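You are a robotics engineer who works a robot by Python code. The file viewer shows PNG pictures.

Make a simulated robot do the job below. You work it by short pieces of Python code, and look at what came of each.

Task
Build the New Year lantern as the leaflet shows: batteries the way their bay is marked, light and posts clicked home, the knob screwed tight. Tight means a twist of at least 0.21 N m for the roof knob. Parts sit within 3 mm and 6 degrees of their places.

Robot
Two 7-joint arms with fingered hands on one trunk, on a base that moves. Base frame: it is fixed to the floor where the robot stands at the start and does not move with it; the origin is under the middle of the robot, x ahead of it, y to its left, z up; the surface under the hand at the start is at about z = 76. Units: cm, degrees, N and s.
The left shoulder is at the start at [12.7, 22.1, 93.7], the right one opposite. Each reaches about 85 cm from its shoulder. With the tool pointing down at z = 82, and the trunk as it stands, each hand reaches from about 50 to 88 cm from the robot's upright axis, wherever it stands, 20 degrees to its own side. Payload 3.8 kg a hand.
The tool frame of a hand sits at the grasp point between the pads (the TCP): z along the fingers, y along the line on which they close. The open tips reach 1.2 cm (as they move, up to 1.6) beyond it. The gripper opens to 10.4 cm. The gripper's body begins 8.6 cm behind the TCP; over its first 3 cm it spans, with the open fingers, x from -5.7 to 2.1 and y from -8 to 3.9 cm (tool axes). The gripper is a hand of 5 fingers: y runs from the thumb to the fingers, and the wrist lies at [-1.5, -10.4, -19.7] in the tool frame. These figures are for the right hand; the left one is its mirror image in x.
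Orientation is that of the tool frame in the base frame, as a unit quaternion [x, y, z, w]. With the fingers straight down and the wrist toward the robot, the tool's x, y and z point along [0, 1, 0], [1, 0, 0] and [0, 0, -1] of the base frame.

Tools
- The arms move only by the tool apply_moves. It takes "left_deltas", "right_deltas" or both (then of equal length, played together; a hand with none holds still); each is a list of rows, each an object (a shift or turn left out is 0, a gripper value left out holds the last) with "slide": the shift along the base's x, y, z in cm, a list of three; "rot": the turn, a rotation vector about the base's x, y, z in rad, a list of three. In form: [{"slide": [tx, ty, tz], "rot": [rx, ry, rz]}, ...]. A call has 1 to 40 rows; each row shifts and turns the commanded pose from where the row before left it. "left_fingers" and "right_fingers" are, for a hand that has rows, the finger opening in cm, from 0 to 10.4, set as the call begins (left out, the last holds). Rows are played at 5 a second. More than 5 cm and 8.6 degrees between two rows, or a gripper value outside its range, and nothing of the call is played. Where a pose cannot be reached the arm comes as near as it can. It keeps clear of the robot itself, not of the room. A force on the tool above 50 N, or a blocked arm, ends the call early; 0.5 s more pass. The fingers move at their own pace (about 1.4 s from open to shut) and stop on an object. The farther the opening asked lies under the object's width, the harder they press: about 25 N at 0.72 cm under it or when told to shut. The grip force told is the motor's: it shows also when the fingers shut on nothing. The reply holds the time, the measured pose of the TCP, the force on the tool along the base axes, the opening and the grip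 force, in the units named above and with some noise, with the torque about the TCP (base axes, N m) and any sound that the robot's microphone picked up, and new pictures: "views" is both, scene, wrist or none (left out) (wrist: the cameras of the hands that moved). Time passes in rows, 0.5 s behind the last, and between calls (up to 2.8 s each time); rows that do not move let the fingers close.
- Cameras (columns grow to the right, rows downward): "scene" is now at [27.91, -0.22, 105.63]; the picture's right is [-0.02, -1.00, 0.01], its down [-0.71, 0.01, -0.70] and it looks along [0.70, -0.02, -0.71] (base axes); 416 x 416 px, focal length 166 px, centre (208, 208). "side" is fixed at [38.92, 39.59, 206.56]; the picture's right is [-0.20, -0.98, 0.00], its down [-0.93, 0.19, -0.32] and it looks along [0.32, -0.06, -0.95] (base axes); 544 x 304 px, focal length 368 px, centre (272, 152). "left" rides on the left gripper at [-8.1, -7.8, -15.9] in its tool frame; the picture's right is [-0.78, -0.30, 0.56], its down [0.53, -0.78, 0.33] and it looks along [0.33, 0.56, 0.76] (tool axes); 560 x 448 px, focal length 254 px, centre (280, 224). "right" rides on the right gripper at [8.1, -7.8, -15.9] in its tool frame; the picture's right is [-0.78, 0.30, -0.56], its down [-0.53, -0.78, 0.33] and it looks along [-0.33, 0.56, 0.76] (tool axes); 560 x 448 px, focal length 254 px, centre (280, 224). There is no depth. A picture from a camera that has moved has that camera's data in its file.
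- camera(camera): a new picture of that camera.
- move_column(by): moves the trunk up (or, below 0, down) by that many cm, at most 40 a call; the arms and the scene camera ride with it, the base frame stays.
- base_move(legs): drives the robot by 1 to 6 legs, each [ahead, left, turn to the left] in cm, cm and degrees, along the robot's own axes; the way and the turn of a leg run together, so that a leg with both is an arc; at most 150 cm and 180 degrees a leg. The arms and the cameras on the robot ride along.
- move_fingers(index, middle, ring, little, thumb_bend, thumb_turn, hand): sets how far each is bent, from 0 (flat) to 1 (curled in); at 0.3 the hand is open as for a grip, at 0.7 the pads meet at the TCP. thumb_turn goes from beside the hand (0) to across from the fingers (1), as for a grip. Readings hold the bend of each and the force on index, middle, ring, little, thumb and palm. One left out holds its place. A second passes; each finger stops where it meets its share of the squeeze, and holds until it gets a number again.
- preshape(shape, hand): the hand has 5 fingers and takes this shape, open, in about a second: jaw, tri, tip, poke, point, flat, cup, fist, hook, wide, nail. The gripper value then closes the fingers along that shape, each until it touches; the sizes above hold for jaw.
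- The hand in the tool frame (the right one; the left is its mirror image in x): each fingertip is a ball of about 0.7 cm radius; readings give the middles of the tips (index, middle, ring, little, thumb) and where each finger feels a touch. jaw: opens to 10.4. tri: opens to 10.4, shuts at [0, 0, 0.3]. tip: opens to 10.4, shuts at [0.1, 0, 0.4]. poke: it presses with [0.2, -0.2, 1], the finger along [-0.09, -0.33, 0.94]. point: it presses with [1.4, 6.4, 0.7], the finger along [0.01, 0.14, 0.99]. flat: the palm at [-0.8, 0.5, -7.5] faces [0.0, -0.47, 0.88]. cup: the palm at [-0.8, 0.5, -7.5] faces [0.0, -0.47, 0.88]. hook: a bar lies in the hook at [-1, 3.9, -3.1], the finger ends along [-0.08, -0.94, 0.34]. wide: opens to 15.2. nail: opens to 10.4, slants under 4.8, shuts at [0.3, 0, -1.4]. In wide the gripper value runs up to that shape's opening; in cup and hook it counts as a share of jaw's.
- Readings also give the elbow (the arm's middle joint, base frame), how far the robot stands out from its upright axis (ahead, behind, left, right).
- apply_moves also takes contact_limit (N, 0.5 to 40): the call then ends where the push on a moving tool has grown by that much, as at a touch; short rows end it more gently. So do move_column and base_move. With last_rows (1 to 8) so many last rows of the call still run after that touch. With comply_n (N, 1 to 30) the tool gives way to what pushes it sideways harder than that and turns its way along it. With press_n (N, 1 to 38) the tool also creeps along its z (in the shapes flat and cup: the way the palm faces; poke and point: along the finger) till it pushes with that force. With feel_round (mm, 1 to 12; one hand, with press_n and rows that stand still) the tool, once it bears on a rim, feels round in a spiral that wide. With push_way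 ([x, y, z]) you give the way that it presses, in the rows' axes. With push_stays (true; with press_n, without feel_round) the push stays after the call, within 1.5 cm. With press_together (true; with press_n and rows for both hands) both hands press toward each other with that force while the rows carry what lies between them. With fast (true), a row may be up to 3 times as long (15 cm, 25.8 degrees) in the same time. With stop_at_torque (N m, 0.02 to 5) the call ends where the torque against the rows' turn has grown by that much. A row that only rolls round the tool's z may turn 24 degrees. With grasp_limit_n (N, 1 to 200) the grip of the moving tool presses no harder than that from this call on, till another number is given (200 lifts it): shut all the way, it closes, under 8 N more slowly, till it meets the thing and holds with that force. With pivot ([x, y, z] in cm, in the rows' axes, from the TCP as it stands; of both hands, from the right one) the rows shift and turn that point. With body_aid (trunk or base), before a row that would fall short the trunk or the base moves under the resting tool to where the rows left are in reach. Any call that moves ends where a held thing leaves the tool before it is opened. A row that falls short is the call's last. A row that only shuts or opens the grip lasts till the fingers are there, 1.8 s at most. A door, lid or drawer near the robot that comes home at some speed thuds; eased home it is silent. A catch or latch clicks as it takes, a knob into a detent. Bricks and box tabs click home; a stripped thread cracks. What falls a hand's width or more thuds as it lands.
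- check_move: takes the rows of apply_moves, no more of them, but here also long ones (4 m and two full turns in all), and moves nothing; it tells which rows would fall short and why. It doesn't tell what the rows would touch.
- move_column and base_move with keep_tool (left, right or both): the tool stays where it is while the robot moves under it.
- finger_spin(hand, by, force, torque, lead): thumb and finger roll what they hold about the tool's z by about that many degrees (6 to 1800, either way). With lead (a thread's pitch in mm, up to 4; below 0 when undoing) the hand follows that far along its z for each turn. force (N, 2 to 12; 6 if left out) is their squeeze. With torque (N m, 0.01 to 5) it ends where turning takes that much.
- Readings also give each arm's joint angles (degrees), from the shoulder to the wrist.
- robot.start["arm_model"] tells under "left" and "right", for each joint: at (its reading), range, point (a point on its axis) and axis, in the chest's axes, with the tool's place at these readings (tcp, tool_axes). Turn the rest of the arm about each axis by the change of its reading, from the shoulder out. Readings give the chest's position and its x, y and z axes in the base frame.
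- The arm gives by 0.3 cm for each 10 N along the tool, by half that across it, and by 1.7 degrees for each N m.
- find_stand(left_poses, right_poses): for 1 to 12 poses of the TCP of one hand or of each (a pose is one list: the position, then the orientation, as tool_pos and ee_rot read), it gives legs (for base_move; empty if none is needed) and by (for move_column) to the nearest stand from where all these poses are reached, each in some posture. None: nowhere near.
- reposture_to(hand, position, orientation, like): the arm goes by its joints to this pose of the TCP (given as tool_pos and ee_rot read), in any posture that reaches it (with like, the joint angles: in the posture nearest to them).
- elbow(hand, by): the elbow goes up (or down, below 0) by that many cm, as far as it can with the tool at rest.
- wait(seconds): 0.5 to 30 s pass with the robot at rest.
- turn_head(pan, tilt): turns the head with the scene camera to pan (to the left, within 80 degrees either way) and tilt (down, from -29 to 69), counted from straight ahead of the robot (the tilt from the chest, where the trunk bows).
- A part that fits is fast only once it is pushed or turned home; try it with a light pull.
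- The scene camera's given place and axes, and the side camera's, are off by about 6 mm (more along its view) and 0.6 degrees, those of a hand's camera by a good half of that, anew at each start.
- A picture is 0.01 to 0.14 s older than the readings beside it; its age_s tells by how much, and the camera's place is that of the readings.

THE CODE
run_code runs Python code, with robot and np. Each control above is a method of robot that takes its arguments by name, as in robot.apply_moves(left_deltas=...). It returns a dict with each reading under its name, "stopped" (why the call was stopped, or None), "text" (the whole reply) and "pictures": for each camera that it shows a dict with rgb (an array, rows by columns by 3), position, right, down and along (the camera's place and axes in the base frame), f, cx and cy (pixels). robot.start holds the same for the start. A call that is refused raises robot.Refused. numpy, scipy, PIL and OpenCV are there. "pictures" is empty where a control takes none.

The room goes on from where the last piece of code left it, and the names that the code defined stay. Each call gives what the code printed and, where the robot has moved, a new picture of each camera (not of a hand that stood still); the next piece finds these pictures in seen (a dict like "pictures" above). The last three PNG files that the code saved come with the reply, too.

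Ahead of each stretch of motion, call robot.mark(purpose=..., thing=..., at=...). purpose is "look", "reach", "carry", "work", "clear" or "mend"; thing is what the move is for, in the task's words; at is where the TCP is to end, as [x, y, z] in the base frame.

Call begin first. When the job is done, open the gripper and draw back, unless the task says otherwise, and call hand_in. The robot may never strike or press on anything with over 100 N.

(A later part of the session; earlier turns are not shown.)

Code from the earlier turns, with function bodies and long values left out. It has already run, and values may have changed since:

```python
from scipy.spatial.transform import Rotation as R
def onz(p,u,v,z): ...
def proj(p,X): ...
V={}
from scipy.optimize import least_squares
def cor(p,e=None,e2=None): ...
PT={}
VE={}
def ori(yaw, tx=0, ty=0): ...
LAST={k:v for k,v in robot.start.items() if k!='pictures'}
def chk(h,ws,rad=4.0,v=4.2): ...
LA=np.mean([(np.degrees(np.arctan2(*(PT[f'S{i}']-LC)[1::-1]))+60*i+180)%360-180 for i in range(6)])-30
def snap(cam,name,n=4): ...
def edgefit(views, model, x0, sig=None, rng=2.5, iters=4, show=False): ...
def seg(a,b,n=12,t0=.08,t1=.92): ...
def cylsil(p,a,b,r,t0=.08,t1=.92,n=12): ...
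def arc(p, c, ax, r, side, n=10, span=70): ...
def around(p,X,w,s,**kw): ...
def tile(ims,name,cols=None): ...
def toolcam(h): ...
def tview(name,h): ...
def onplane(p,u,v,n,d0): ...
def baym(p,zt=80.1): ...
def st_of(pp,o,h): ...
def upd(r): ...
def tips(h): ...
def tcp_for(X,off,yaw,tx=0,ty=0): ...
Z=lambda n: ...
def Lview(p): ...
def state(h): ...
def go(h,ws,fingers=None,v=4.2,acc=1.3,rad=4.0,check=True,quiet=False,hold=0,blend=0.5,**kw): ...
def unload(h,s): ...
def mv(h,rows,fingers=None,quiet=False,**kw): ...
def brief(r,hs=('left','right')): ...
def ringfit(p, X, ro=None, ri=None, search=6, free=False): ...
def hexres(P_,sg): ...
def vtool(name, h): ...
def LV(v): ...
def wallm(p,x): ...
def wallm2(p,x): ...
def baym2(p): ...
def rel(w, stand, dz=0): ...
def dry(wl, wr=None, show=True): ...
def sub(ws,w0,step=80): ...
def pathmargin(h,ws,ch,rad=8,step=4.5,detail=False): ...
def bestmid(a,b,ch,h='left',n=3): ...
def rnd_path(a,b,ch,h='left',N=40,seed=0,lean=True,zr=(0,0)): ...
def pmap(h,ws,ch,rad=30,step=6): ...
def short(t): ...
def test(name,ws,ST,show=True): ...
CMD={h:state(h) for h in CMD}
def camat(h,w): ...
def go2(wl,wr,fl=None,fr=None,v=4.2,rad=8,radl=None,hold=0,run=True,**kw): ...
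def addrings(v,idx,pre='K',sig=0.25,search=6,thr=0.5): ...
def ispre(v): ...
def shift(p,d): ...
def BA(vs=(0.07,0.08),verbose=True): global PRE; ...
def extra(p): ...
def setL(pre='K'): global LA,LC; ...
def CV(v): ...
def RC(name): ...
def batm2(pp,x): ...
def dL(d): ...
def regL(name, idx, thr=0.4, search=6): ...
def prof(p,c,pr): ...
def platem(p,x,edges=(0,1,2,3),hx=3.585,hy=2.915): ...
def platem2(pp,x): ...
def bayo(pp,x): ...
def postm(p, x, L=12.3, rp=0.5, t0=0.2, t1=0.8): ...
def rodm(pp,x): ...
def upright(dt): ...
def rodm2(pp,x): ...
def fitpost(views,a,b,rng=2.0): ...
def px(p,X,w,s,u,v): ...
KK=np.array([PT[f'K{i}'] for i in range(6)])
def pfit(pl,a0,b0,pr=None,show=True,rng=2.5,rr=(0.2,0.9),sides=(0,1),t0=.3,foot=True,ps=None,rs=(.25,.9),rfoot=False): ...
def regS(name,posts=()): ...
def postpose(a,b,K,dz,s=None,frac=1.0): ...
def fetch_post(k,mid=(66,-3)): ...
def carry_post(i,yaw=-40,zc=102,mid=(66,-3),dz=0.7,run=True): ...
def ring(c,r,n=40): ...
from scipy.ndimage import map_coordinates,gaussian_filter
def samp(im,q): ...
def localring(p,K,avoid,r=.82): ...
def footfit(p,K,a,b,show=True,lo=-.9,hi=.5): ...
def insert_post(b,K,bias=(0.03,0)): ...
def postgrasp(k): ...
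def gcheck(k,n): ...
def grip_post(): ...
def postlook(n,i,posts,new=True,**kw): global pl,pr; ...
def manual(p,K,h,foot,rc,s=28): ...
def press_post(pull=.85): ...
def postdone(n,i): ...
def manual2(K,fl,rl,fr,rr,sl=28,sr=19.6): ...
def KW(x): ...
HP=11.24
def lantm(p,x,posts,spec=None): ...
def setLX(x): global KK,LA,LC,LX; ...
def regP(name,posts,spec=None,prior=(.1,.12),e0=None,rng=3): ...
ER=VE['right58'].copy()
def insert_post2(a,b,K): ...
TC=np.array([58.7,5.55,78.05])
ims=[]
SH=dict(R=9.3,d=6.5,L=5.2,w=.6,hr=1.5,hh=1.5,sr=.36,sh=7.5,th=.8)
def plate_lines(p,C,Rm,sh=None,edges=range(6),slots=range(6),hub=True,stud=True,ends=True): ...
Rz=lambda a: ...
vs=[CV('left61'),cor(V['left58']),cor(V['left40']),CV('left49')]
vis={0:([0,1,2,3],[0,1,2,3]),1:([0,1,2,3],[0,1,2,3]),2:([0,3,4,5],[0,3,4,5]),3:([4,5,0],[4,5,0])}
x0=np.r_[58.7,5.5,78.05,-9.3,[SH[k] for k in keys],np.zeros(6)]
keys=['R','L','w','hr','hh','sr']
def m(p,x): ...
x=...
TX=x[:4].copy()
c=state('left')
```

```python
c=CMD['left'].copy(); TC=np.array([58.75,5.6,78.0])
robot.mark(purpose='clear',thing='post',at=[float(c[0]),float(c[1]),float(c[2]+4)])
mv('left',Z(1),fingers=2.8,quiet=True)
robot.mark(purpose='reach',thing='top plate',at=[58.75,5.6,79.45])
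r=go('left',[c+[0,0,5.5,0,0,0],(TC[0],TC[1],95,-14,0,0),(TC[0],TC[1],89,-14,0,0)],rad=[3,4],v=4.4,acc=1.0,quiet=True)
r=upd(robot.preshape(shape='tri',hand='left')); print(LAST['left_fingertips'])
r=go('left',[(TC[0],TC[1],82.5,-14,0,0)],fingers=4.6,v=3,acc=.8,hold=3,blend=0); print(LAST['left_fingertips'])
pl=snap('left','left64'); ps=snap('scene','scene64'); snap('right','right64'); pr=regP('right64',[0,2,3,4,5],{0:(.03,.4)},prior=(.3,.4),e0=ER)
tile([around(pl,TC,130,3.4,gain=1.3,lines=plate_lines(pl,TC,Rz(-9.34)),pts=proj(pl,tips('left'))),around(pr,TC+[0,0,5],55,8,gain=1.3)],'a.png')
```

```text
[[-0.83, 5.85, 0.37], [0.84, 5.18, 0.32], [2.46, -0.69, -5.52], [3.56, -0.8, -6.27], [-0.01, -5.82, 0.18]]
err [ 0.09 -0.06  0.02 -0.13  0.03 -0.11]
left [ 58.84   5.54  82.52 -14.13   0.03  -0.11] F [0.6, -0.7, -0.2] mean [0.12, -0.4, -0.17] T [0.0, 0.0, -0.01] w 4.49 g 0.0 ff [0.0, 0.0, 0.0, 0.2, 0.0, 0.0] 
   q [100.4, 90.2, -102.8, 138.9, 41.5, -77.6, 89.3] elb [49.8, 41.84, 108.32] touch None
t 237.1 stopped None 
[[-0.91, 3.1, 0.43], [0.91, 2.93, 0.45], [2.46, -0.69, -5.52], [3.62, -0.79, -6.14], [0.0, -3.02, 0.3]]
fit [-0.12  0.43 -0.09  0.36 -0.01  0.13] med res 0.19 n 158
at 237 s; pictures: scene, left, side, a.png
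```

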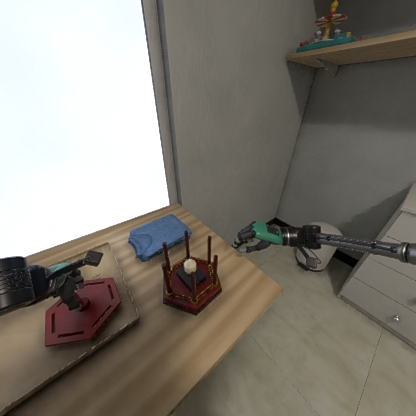

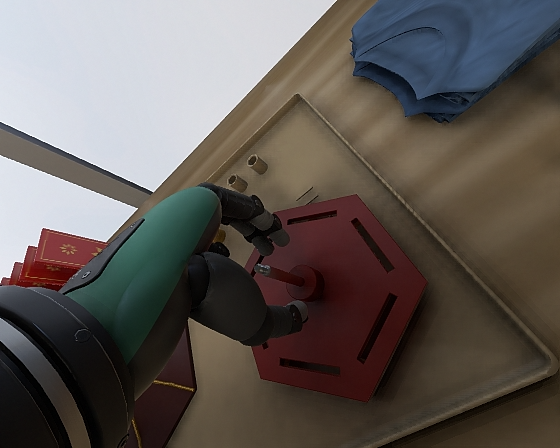

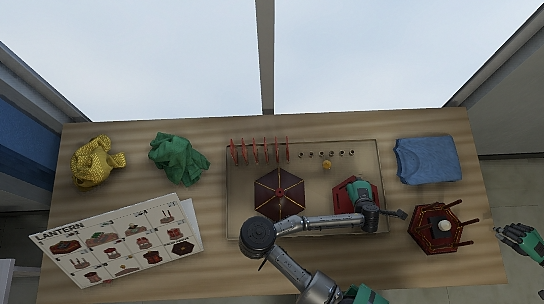

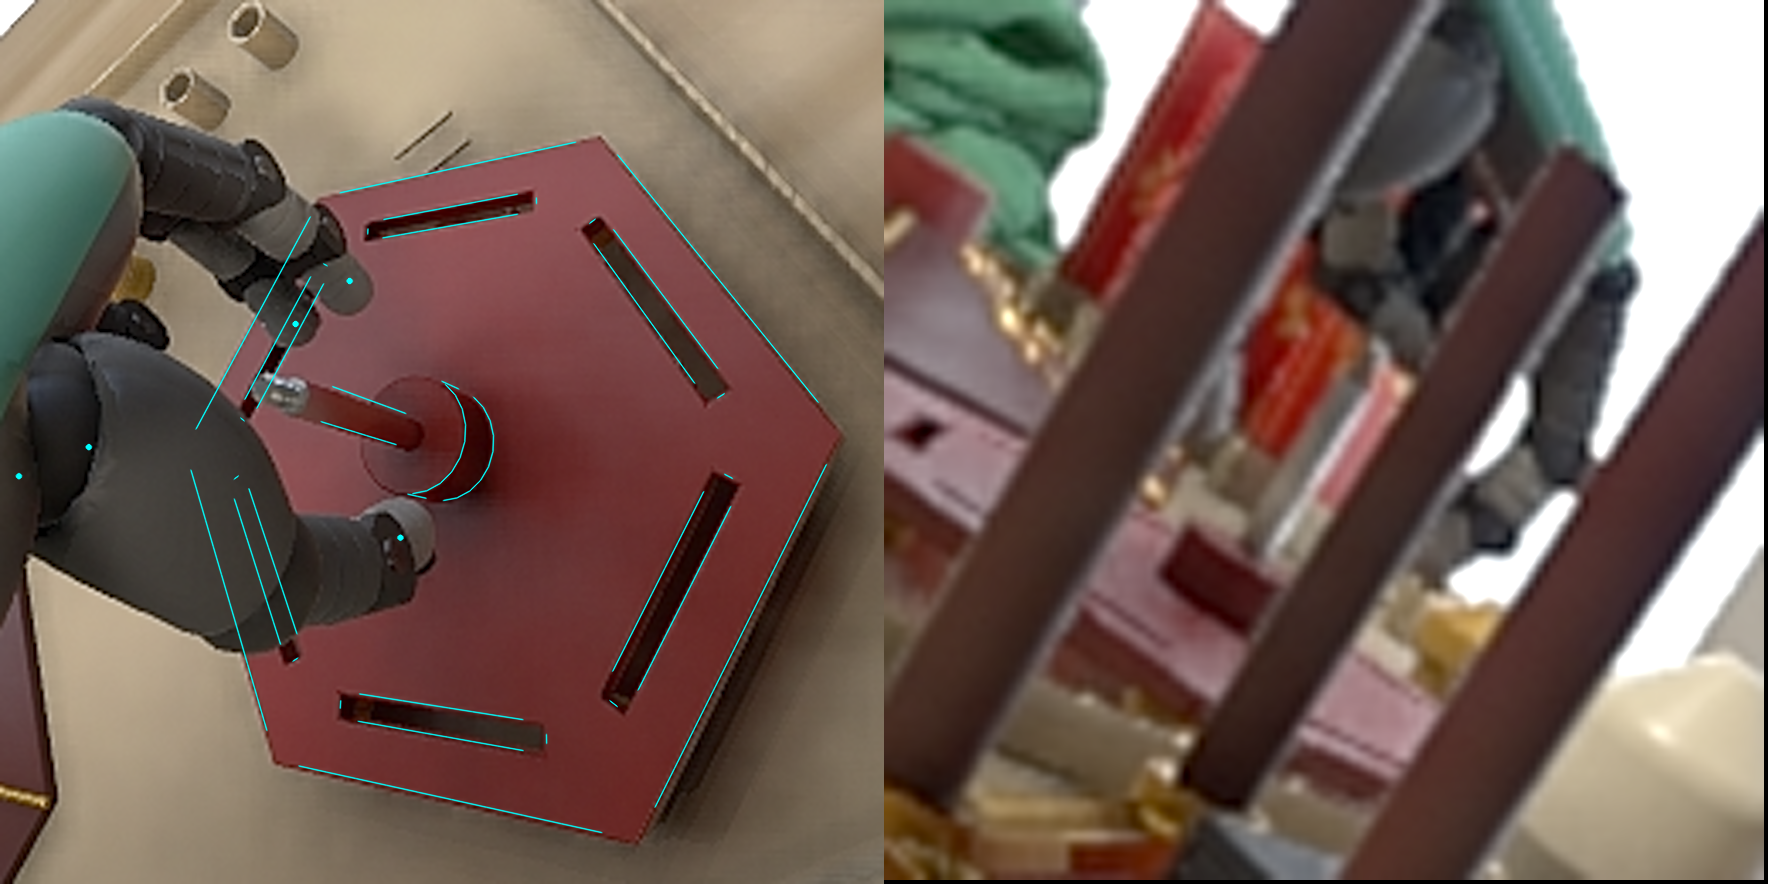

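```python
def platefit(p,C,Rm,edges,slots,sig=(1,1,1,3,3,3),rng=2.2,hub=True,show=None):
    f=lambda x:(C+x[:3],R.from_rotvec(np.radians(x[3:]))*Rm)
    m=lambda p,x:plate_lines(p,*f(x),None,edges,slots,hub=hub,stud=False)
    x=edgefit([p],m,np.zeros(6),sig=list(sig),rng=rng,iters=5); return f(x)
def visk(p,Rm,C):
    # edges that the hand does not hide: those on the camera's right side
    return [k for k in range(6) if proj(p,C+Rm.apply([7*np.cos(np.radians(60*k+30)),7*np.sin(np.radians(60*k+30)),0]))[0]>292]
vk=visk(pl,Rz(-9.34),TC); print(vk)
C1,R1=platefit(pl,TC,Rz(-9.34),vk,vk); print(C1,np.degrees(R1.as_rotvec()))
s=state('left'); print('tool',ori(*s[3:]).inv().apply(C1-s[:3]))
w=tcp_for([C1[0],C1[1],78.0],[0,0.08,1.4],-14); d=w-s; d[3:]=0
r=go('left',[CMD['left']+d],v=1.6,acc=.6,hold=1,contact_limit=4)
if not r['stopped']:
    r=mv('left',Z(1),fingers=0,grasp_limit_n=20); print(LAST['left_fingertips'])
pl=snap('left','left65')
C2,R2=platefit(pl,TC,Rz(-9.34),vk,vk); s=state('left'); print('tool',ori(*s[3:]).inv().apply(C2-s[:3]),np.degrees(R2.as_rotvec()))
around(pl,TC,140,3.4,gain=1.5,lines=plate_lines(pl,C2,R2,None,vk,vk),name='a.png');
```

```text
[2, 3, 4, 5]
fit [-0.03  0.05  0.1  -0.47  0.27  0.11] med res 0.11 n 139
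[58.72  5.65 78.1 ] [-0.49  0.23 -9.23]
tool [ 0.08 -0.14  4.42]
err [ 0.15  0.01  0.06 -0.19  0.04 -0.07]
left [ 58.7    5.74  79.44 -14.19   0.04  -0.07] F [0.5, 0.5, 0.7] mean None T [0.01, 0.02, -0.01] w 4.51 g 0.0 ff [0.0, 0.1, 0.0, 0.0, 0.3, 0.0] 
   q [96.4, 88.9, -105.3, 137.6, 35.9, -74.7, 92.9] elb [49.95, 41.62, 107.77] touch [None, None, None, None, [-0.39, -3.44, 1.12]]
t 238.9 stopped None 
left [ 58.67   5.73  79.46 -14.19   0.14  -0.09] F [-0.1, 0.4, 1.0] mean [-0.12, -0.01, 0.74] T [0.0, 0.02, 0.02] w 3.07 g 0.0 ff [0.1, 0.1, 0.0, 0.1, 1.1, 0.1] 
   q [96.4, 88.9, -105.3, 137.7, 36.0, -74.7, 92.9] elb [49.95, 41.62, 107.77] touch [None, None, None, None, [-0.46, -2.74, 1.08]]
t 239.6 stopped None 
[[-0.96, 2.22, 0.35], [0.88, 2.2, 0.38], [2.46, -0.69, -5.52], [3.62, -0.79, -6.14], [0.03, -2.37, 0.31]]
fit [-0.01 -0.01  0.13 -0.14  0.29  0.17] med res 0.1 n 131
tool [-0.12  0.1   1.34] [-0.16  0.28 -9.17]
a.png origin 151 134 scale 3.4
at 240 s; pictures: scene, left, side, a.png
```

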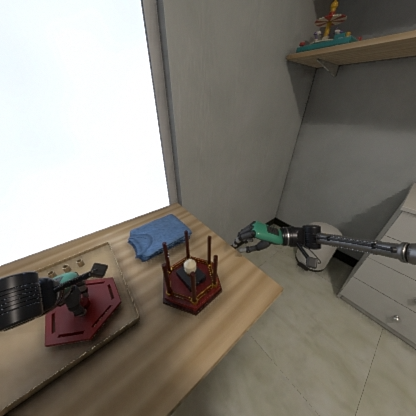

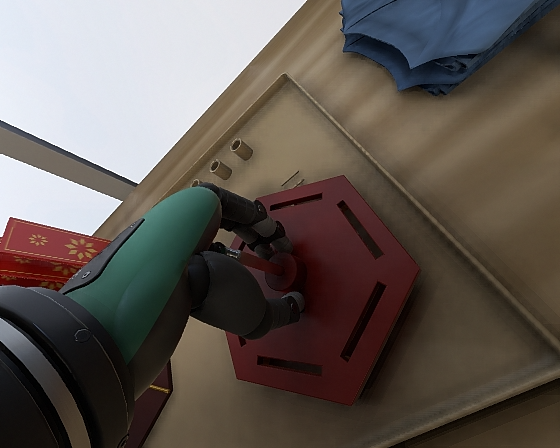

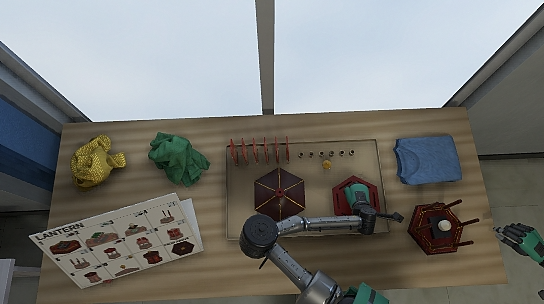

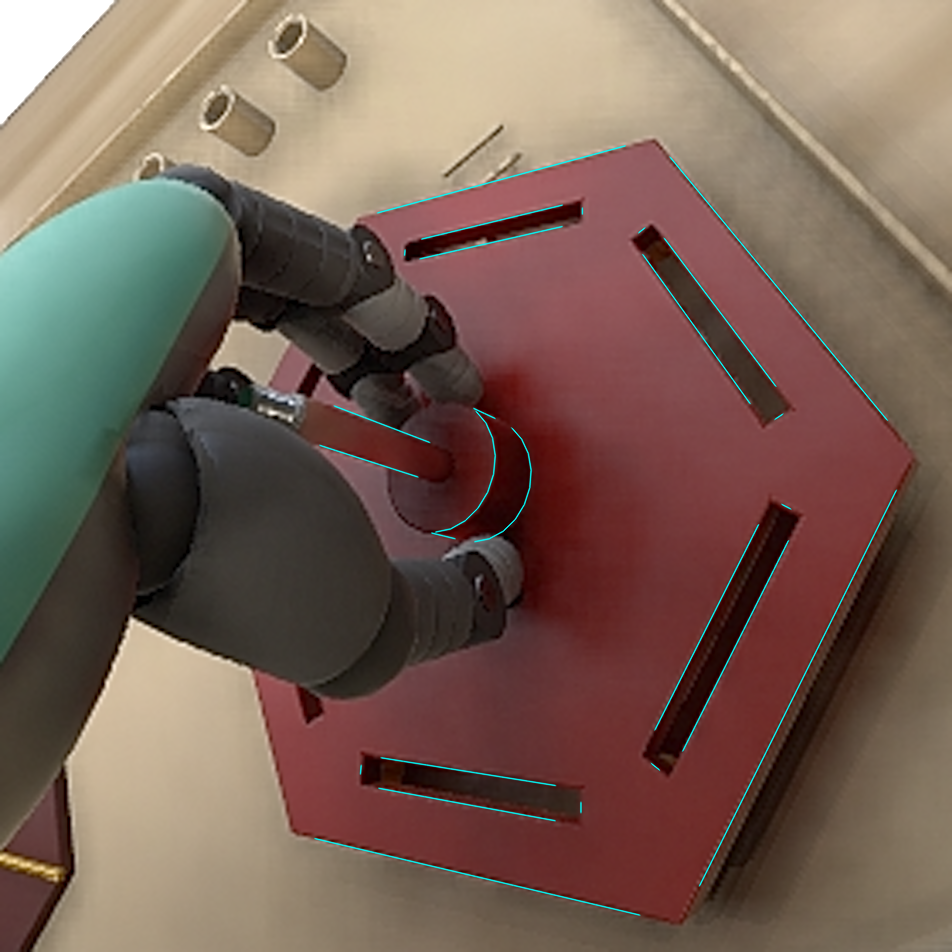

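```python
r=mv('left',[[0,0,.08],[0,0,0],[0,0,0],[0,0,0]]); print(LAST['left_fingertips'])
pl=snap('left','left66')
C2,R2=platefit(pl,TC,Rz(-9.34),vk,vk); s=state('left'); print('tool',ori(*s[3:]).inv().apply(C2-s[:3]),np.degrees(R2.as_rotvec()))
```

```text
left [ 58.7    5.73  79.44 -14.13   0.02  -0.09] F [-0.3, -0.7, 0.9] mean [0.15, -0.05, 0.56] T [-0.01, 0.04, 0.02] w 2.12 g 17.0 ff [8.7, 7.1, 0.0, 0.1, 16.3, 0.0] 
   q [96.3, 88.9, -105.3, 137.7, 35.8, -74.7, 93.0] elb [49.95, 41.62, 107.77] touch [[-0.75, 1.42, 0.35], [0.65, 1.27, 0.37], None, None, [-0.15, -1.49, 0.38]]
t 241.0 stopped None 
[[-0.87, 1.78, 0.34], [0.84, 1.74, 0.36], [2.48, -0.67, -6.26], [3.55, -0.72, -6.91], [0.0, -1.91, 0.34]]
fit [-0.03  0.04  0.12 -0.2   0.02  0.14] med res 0.15 n 136
tool [-0.08  0.04  1.33] [-0.21  0.   -9.2 ]
at 241 s; pictures: scene, left, side
```

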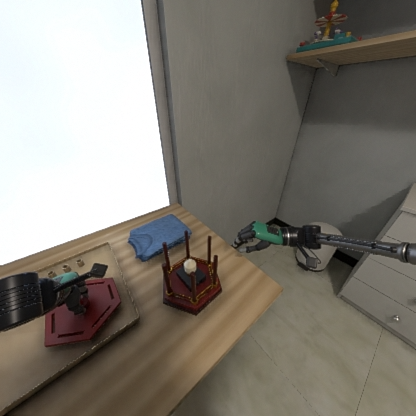

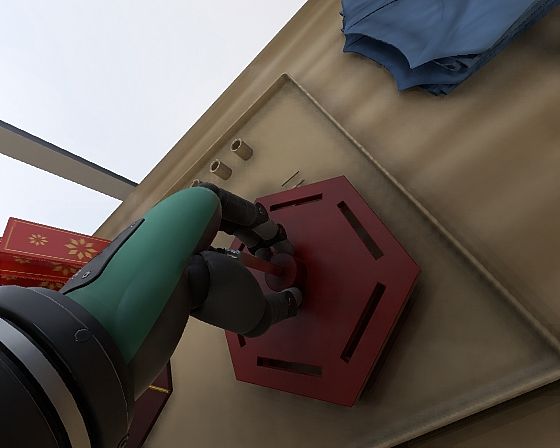

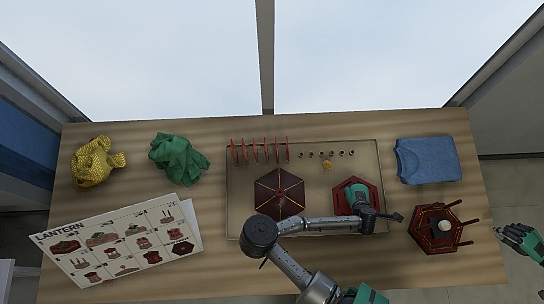

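```python
s=state('left'); Ro=ori(*s[3:]); Ct=Ro.inv().apply(C2-s[:3]); Rt=Ro.inv()*R2
yw=-14+(LA-30+9.25); w=tcp_for([LX[0],LX[1],90.72+1.75+1.0],Ct,yw); c=CMD['left'].copy(); print(w)
robot.mark(purpose='carry',thing='top plate',at=[float(w[0]),float(w[1]),float(w[2]-2)])
r=go('left',[c+[0,0,17.5,0,0,0],np.r_[w[:2],97.5,w[3:]],w],rad=[6,2.5],v=4.0,acc=.8,hold=4,blend=0)
pl=snap('left','left67'); snap('right','right67'); ps=snap('scene','scene67'); pr=regP('right67',[0,2,3,4,5],{0:(.03,.4)},prior=(.3,.4),e0=ER)
s=state('left'); Ro=ori(*s[3:]); C3,R3=s[:3]+Ro.apply(Ct),Ro*Rt
vk=visk(pl,R3,C3); C3,R3=platefit(pl,C3,R3,vk,vk); print(C3,np.degrees(R3.as_rotvec()),'tool',Ro.inv().apply(C3-s[:3]))
tile([around(pl,C3-[0,0,4],150,3,gain=1.4,lines=plate_lines(pl,C3,R3,None,vk,vk)),around(pr,[44,-19,88],150,3,gain=1.2,lines=plate_lines(pr,C3,R3,None,range(6),[]))],'a.png')
```

```text
[ 43.72 -19.2   94.8  -40.25   0.     0.  ]
err [ 0.15 -0.06 -0.03  0.02  0.02  0.19]
left [ 43.87 -19.27  94.76 -40.23   0.02   0.19] F [-0.2, -0.2, -1.4] mean [0.03, 0.19, -1.24] T [0.02, 0.01, 0.02] w 1.98 g 19.7 ff [9.6, 8.5, 0.0, 0.0, 17.8, 0.0] 
   q [110.7, 36.8, -89.6, 118.0, 62.0, -90.0, 87.0] elb [54.85, 16.27, 112.89] touch [[-0.66, 1.42, 0.38], [0.71, 1.34, 0.41], None, None, [0.02, -1.4, 0.29]]
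t 245.4 stopped None 
fit [-0.12  0.42 -0.08  0.32 -0.06  0.22] med res 0.19 n 173
fit [ 0.03  0.02 -0.15  1.09 -0.01  0.42] med res 0.15 n 102
[ 43.88 -19.33  93.28] [  1.12   0.26 -34.88] tool [-0.05  0.05  1.48]
at 245 s; pictures: scene, left, side, a.png
```

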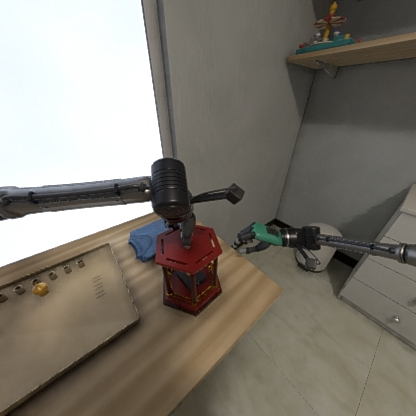

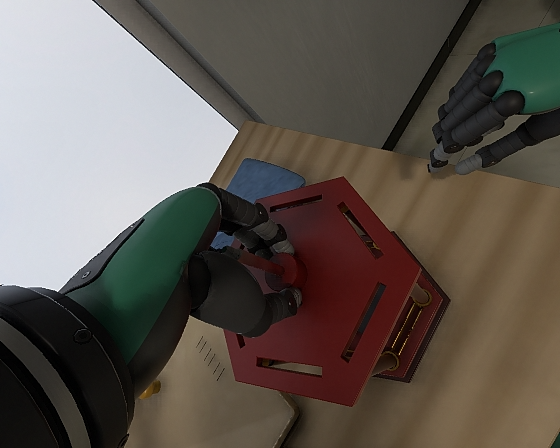

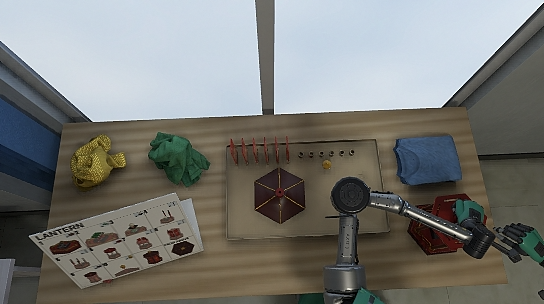

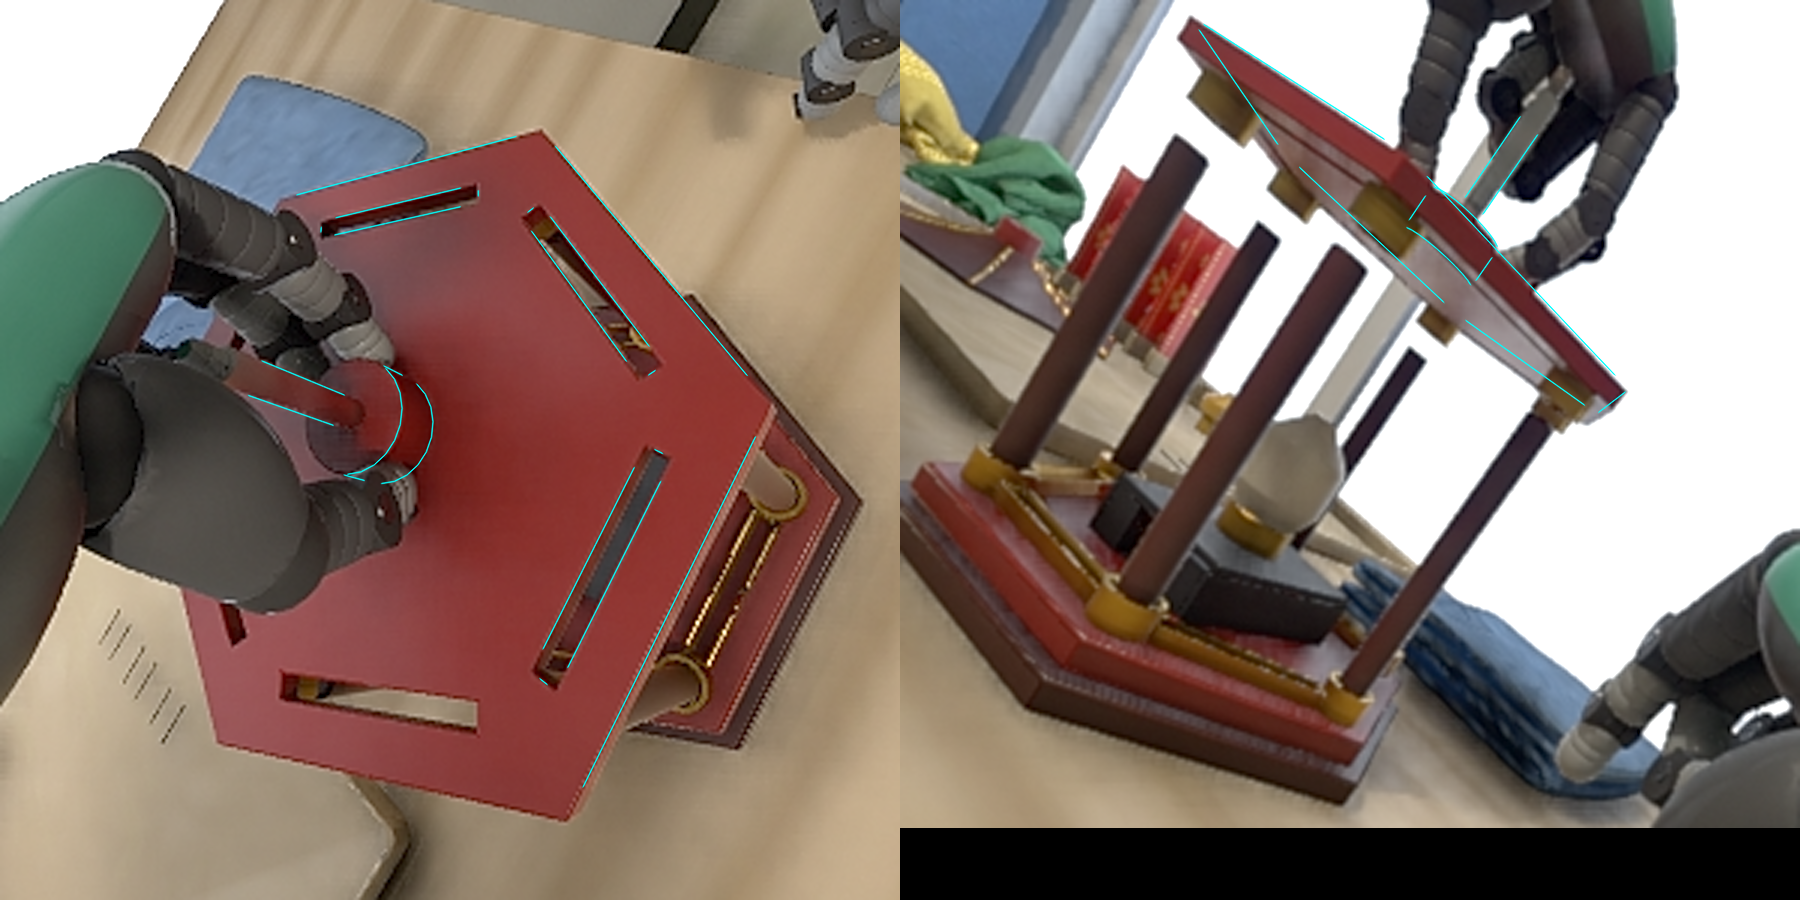

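```python
u=lambda a:np.array([np.cos(np.radians(a)),np.sin(np.radians(a)),0])
def hexl(p,x,Rr,z,ks,t0=.1,t1=.9,n=10):
    # side k lies between post k and post k+1
    return [proj(p,seg(Rr*u(x[2]+30-60*k)+[x[0],x[1],z],Rr*u(x[2]-30-60*k)+[x[0],x[1],z],n,t0,t1)) for k in ks]
p58=regP('left58',range(5)); p61=CV('left61')
for p in (p58,p61): print(p['position'])
print([np.round(onz(p58,*(np.array(q)/4+np.array(proj(cor(V['left58']),[44,-18.8,84])-110).astype(int)),z)-[LX[0],LX[1],0],2) for q,z in (((713,745),78.3),((378,742),78.3),((733,772),77.2),((385,766),77.2))])
tile([around(p58,[39,-17,78],60,7.5,gain=1.6,lines=hexl(p58,LX,9.6,78.3,[3,4])+hexl(p58,LX,10.5,77.2,[3,4])),around(pr,[39,-21,78],75,6,gain=1.5,lines=hexl(pr,LX,9.6,78.3,[2,3])+hexl(pr,LX,10.5,77.2,[2,3]))],'a.png')
```

```text
fit [ 0.3   0.06 -0.09 -0.04 -0.54 -0.2 ] med res 0.18 n 165
[ 31.7  -10.56 112.05]
[ 32.26 -12.67 107.3 ]
[array([-7.66,  5.29, 78.3 ]), array([ 0.76,  9.26, 78.3 ]), array([-8.16,  5.68, 77.2 ]), array([ 0.66,  9.88, 77.2 ])]
at 245 s; pictures: a.png
```

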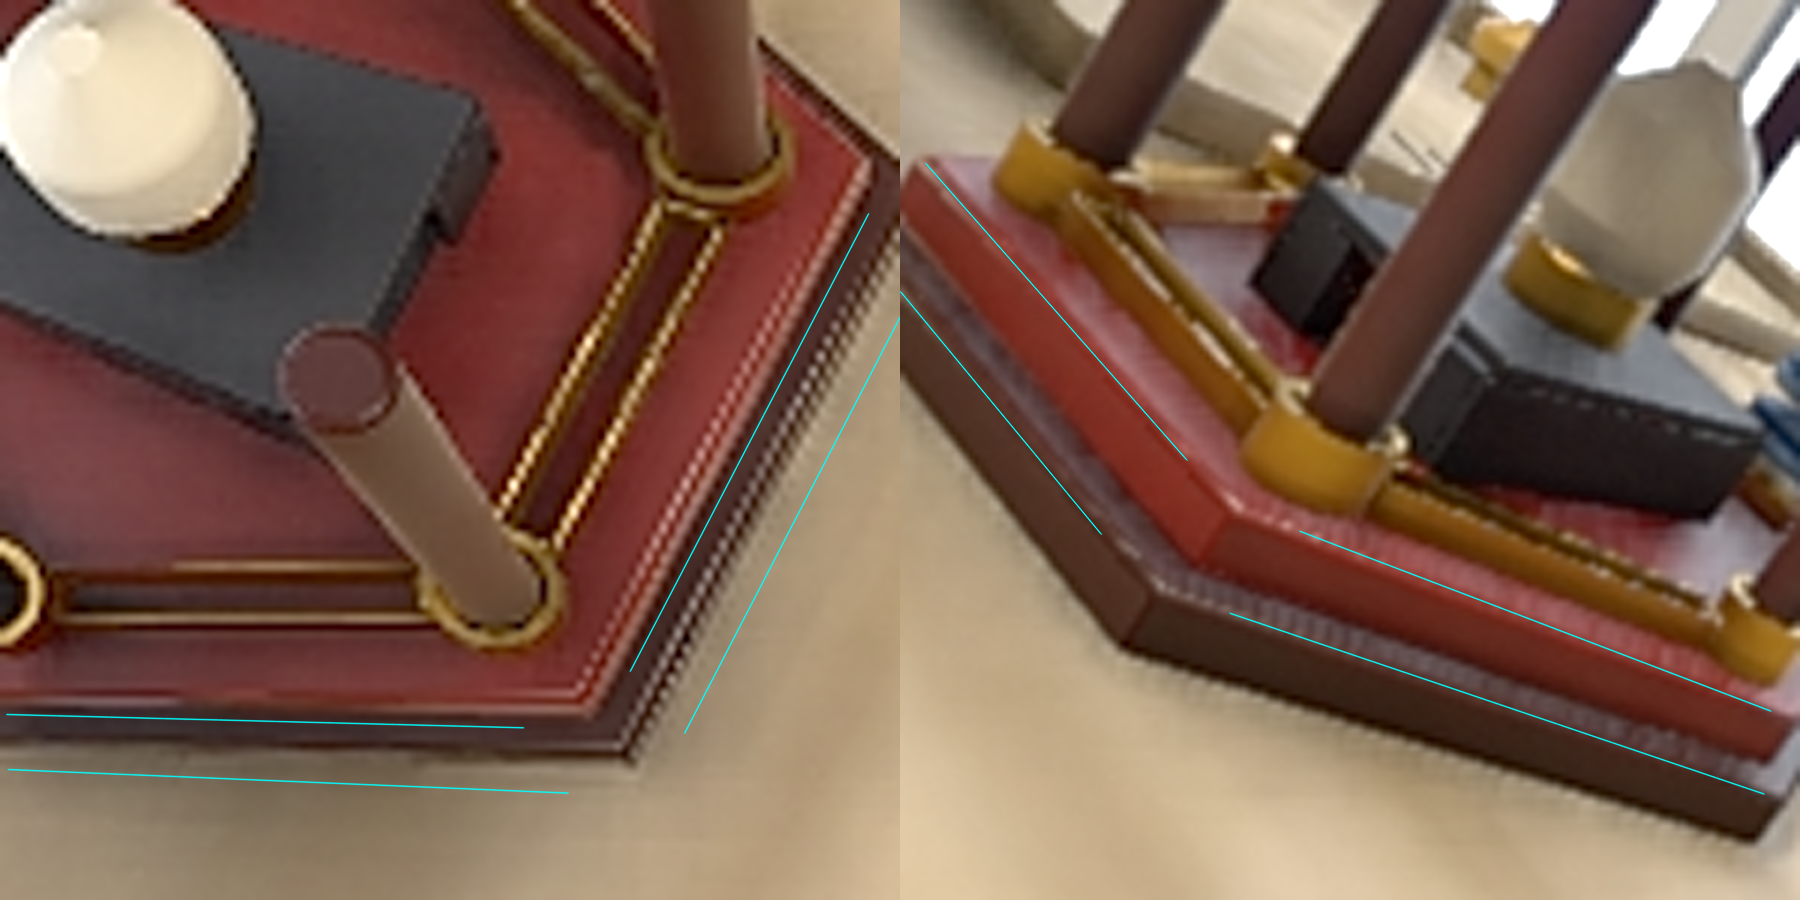

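```python
xo=edgefit([p58,p61],lambda p,x:hexl(p,LX,x[0],76.1,[2,3],.15,.85),[9.95],rng=3); RB=float(xo[0])
def ringpts(p,K,avoid,r=.82,lim=.2):
    im=p['f32']; Y=gaussian_filter((im[...,0]+im[...,1])/2-im[...,2]*.5,.4)
    X=ring(K,r,49)[:-1]; Q=proj(p,X); c=proj(p,K); uu=(Q-c)/np.linalg.norm(Q-c,axis=1)[:,None]
    ok=uu@avoid<lim; t=np.arange(-2.5,2.51,.1)
    d=t[samp(Y,Q[ok,None]+t[None,:,None]*uu[ok,None]).argmax(1)]
    return X[ok],Q[ok]+d[:,None]*uu[ok],uu[ok]
def regB(name,rings,sides,posts={},prior=(.1,.12),show=False):
    e=np.zeros(6)
    for it in range(3):
        p=cor(V[name],None,e); obs=[]
        for i in rings:
            d=proj(p,KK[i]+[0,0,5])-proj(p,KK[i]); obs.append(ringpts(p,KK[i],d/np.linalg.norm(d)))
        im=gaussian_filter(p['f32'].sum(2),.5)
        for k in sides:
            X=seg(RB*u(LX[2]+30-60*k)+[LX[0],LX[1],76.1],RB*u(LX[2]-30-60*k)+[LX[0],LX[1],76.1],16,*sides[k]); Q=proj(p,X)
            t_=Q[-1]-Q[0]; n=np.array([-t_[1],t_[0]])/np.linalg.norm(t_); n*=np.sign(n@(Q[0]-proj(p,np.r_[LX[:2],76.1])))
            t=np.arange(-3,3.01,.1); pf=samp(im,Q[:,None]+t[None,:,None]*n); g=pf[:,10:]-pf[:,:-10]; d=t[5:-5][g.argmax(1)]
            obs.append((X,Q+d[:,None]*n,np.tile(n,(len(X),1))))
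        X,Q,N=[np.vstack([o[j] for o in obs]) for j in range(3)]
        s=least_squares(lambda e:np.r_[((proj(cor(V[name],None,e),X)-Q)*N).sum(1),e/np.array([prior[0]]*3+[prior[1]]*3)*.6],e,loss='cauchy',f_scale=.4); e=s.x
    VE[name]=e; print(name,'corr',e,'res',np.median(np.abs(s.fun[:-6])).round(2)); return CV(name)
pl=regB('left67',[3,4],{3:(.05,.95),2:(.6,.95)})
SH['th']=.8; SH['so']=.92; SH['sd']=1.0
def under(p,C,Rm,sh,ks=(0,),es=()):
    z=Rm.apply([0,0,1]); L=[]
    for k in ks:
        c=C+Rm.apply(7.5*u(60*k)); a=c-z*sh['th']; b=a-z*sh['sd']
        L+=cylsil(p,a,b,sh['so'],.45,.9,4)+[arc(p,b,z,sh['so'],-1,6,50)]
    return L
s=state('left'); Ro=ori(*s[3:]); C3,R3=s[:3]+Ro.apply(Ct),Ro*Rt
C3,R3=platefit(pl,C3,R3,vk,vk); print(C3,np.degrees(R3.as_rotvec()))
for k in range(6): print(k,proj(pr,C3+R3.apply(9.28*u(60*k))))
def m(p,x):
    C=C3+x[:3]; Rm=R.from_rotvec(np.radians(x[3:6]))*R3
    if p['cam']=='left': return plate_lines(p,C,Rm,None,vk,vk,stud=False)
    return plate_lines(p,C,Rm,None,[3,4],[],hub=False,stud=False)*2
x=edgefit([pl,pr],m,np.zeros(6),sig=[1,1,1,3,3,3],rng=2.5,iters=5)
C4=C3+x[:3]; R4=R.from_rotvec(np.radians(x[3:6]))*R3; print('plate-lantern',C4-np.r_[LX[:2],0],'angles',R4.as_euler('xyz',degrees=True),'want',LA-30)
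tile([around(pl,[38,-19,80],75,6,gain=1.4,lines=m(pl,x)+[proj(pl,ring(KK[i],.82)) for i in (3,4)]+hexl(pl,LX,RB,76.1,[2,3])),around(pr,[42,-19,92],90,5,gain=1.2,lines=m(pr,x)+under(pr,C4,R4,SH,range(6))+lantm(pr,LX,range(6)))],'a.png')
```

```text
fit [9.88] med res 0.17 n 31
left67 corr [ 0.43 -0.02 -0.05 -0.15 -0.96  0.02] res 0.2
fit [-0.07  0.02 -0.17  1.48 -0.85  0.82] med res 0.16 n 102
[ 43.78 -19.33  93.27] [  1.76  -0.42 -34.48]
0 [290.1  137.17]
1 [243.04 102.92]
2 [185.08  49.28]
3 [152.83   4.74]
4 [224.76  52.23]
5 [300.25 130.53]
fit [-0.01  0.    0.02 -0.01  0.3   0.02] med res 0.12 n 136
plate-lantern [ 0.07 -0.04 93.29] angles [  1.6    0.36 -34.46] want -35.5
at 245 s; pictures: a.png
```

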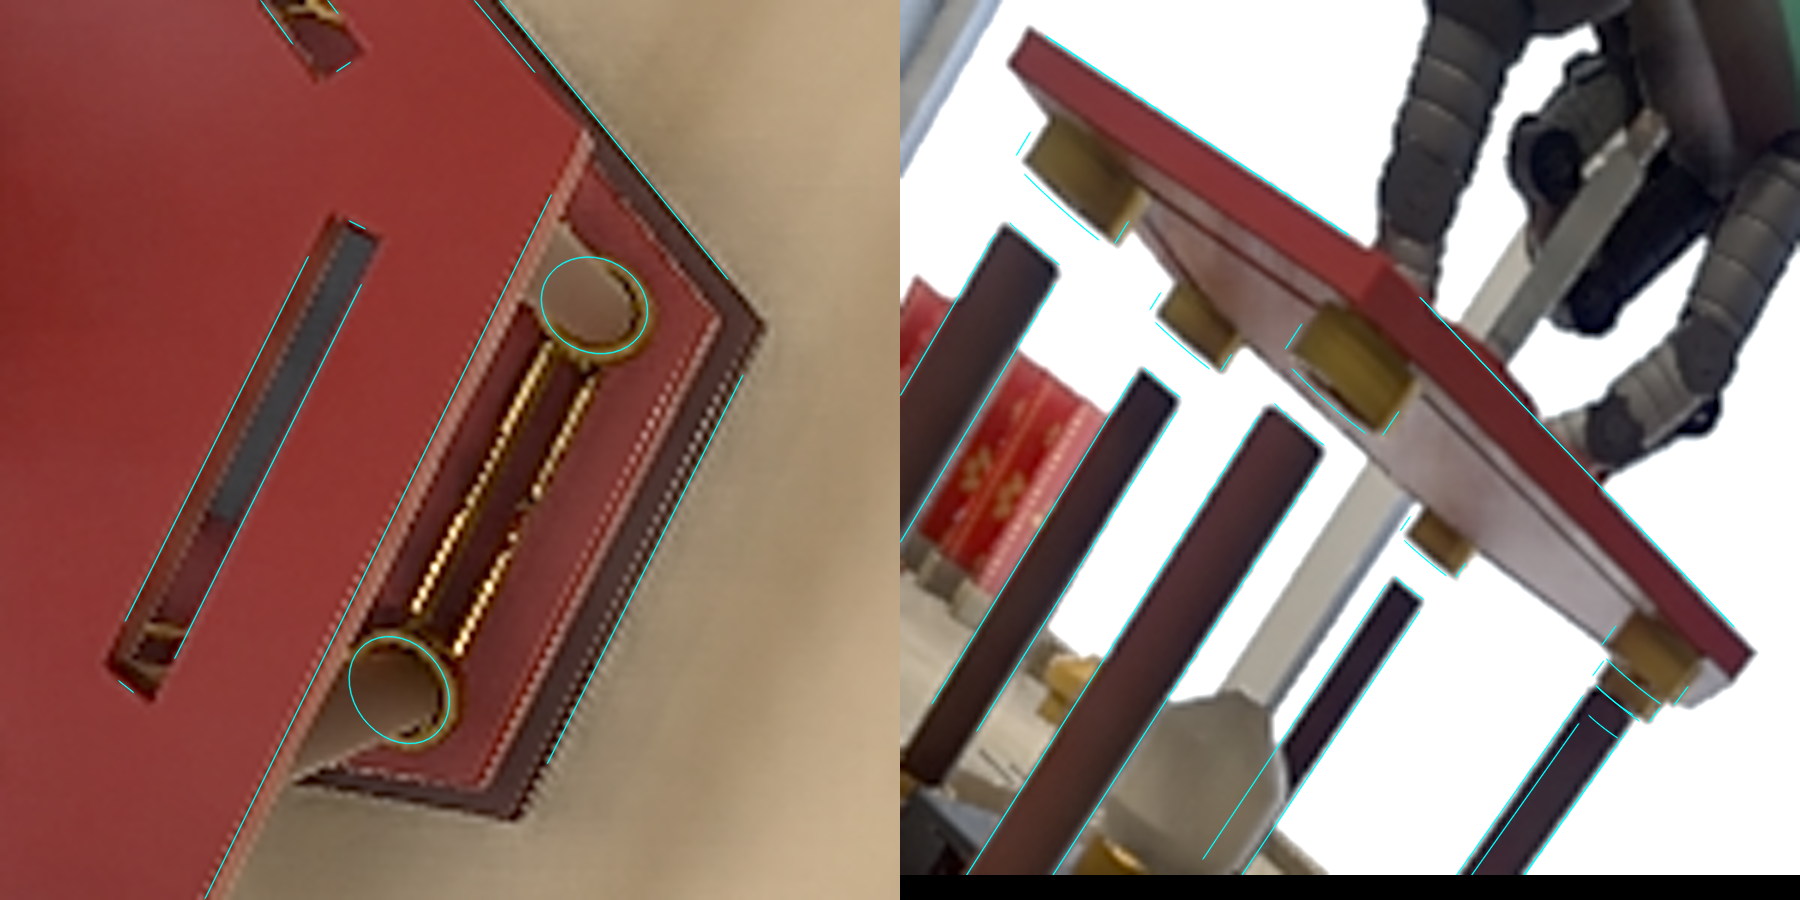

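```python
pl=regB('left67',[3,4],{3:(.05,.95),2:(.6,.95)},prior=(.04,.02))
def sock(p,C,Rm,x):
    z=Rm.apply([0,0,1]); L=[]
    for k,sd in {3:(0,1),2:(0,1),1:(0,1),4:(0,1),5:(1,)}.items():
        c=C+Rm.apply(7.5*u(60*k)); a=c-z*.8; b=c-z*x[1]
        S=cylsil(p,a,b,x[0],.35,.85,5); L+=[S[j] for j in sd]
        if k in (3,2,1): L+=[arc(p,b,z,x[0],-1,6,45)]
    return L
def m(p,x):
    C=C4+x[:3]; Rm=R.from_rotvec(np.radians(x[3:6]))*R4
    if p['cam']=='left': return plate_lines(p,C,Rm,None,vk,vk,stud=False)
    return plate_lines(p,C,Rm,None,[3,4],[],hub=False,stud=False)+sock(p,C,Rm,x[6:8])
x=edgefit([pl,pr],m,np.r_[np.zeros(6),.9,1.7],sig=[1,1,1,3,3,3,.2,.2],rng=2.5,iters=6)
C5=C4+x[:3]; R5=R.from_rotvec(np.radians(x[3:6]))*R4; print('plate-lantern',C5-np.r_[LX[:2],0],'angles',R5.as_euler('xyz',degrees=True),'want',LA-30)
for k in range(6):
    b=C5+R5.apply(7.5*u(60*k)-[0,0,x[7]]); i=(1-k)%6; print(k,i,np.round(b-KK[i]-[0,0,HP],2))
tile([around(pl,[38,-19,80],75,6,gain=1.4,lines=m(pl,x)+[proj(pl,ring(KK[i],.82)) for i in (3,4)]+hexl(pl,LX,RB,76.1,[2,3])),around(pr,[42,-19,92],90,5,gain=1.2,lines=m(pr,x)+lantm(pr,LX,range(6)))],'a.png')
```

```text
left67 corr [-0.09  0.    0.03 -0.   -0.01 -0.  ] res 0.22
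fit [ 0.04 -0.07 -0.01  0.05  0.15 -0.28  0.88  1.71] med res 0.1 n 122
plate-lantern [ 0.11 -0.11 93.28] angles [  1.55   0.51 -34.74] want -35.5
0 1 [0.18 0.02 0.79]
1 0 [0.08 0.03 1.  ]
2 5 [ 0.02 -0.05  1.07]
3 4 [ 0.07 -0.14  0.92]
4 3 [ 0.16 -0.15  0.71]
5 2 [ 0.22 -0.07  0.65]
at 245 s; pictures: a.png
```

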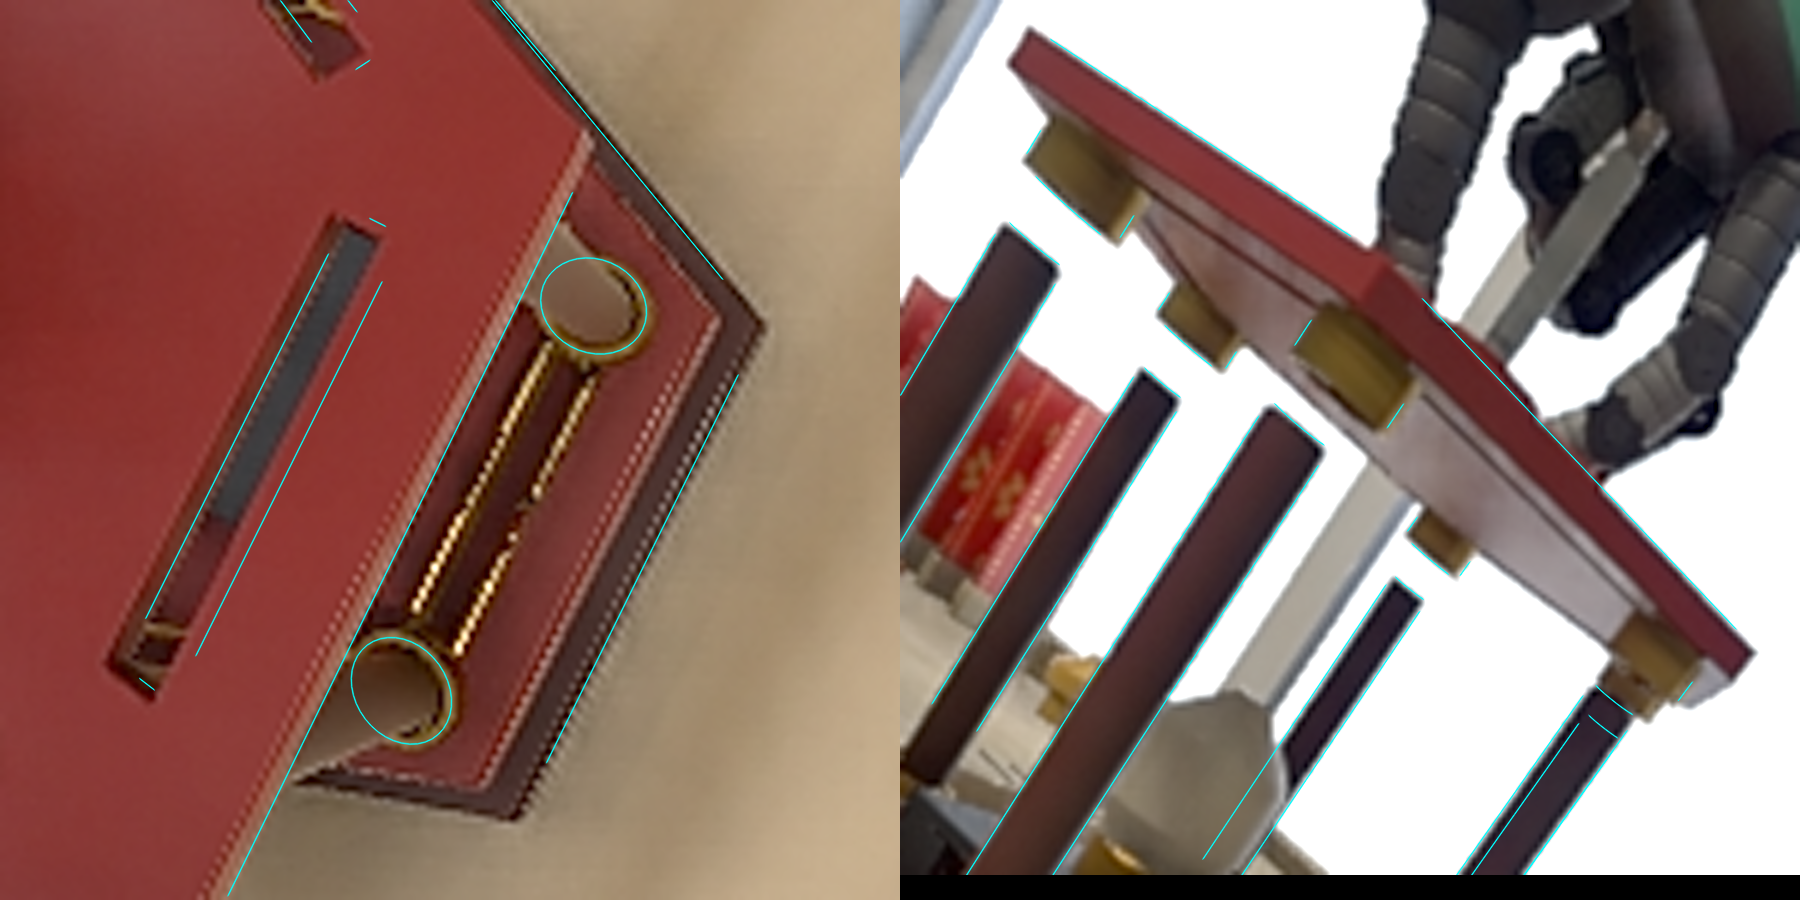

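```python
s=state('left'); Ro=ori(*s[3:]); C4,R4=s[:3]+Ro.apply(Ct),Ro*Rt
C4,R4=platefit(pl,C4,R4,vk,vk,rng=3); print(C4-np.r_[LX[:2],0],R4.as_euler('xyz',degrees=True))
x=edgefit([pl,pr],m,np.r_[np.zeros(6),.88,1.71],sig=[1,1,1,3,3,3,.2,.2],rng=3,iters=6)
C5=C4+x[:3]; R5=R.from_rotvec(np.radians(x[3:6]))*R4; print('plate-lantern',C5-np.r_[LX[:2],0],'angles',R5.as_euler('xyz',degrees=True),'want',LA-30)
for k in range(6):
    b=C5+R5.apply(7.5*u(60*k)-[0,0,x[7]]); i=(1-k)%6; print(k,i,np.round(b-KK[i]-[0,0,HP],2))
tile([around(pl,[38,-19,80],75,6,gain=1.4,lines=m(pl,x)+[proj(pl,ring(KK[i],.82)) for i in (3,4)]+hexl(pl,LX,RB,76.1,[2,3])),around(pr,[42,-19,92],90,5,gain=1.2,lines=m(pr,x)+lantm(pr,LX,range(6)))],'a.png')
```

```text
fit [ 0.12  0.05 -0.12  1.1  -0.02  0.43] med res 0.17 n 102
[ 0.27 -0.01 93.31] [  0.99   0.58 -34.86]
fit [-0.02  0.01  0.03  0.45 -0.43  0.19  0.91  1.74] med res 0.2 n 179
plate-lantern [ 0.26  0.   93.34] angles [  1.6    0.48 -34.67] want -35.5
0 1 [0.33 0.14 0.81]
1 0 [0.23 0.15 1.03]
2 5 [0.16 0.06 1.09]
3 4 [ 0.21 -0.04  0.94]
4 3 [ 0.32 -0.04  0.73]
5 2 [0.38 0.05 0.66]
at 245 s; pictures: a.png
```

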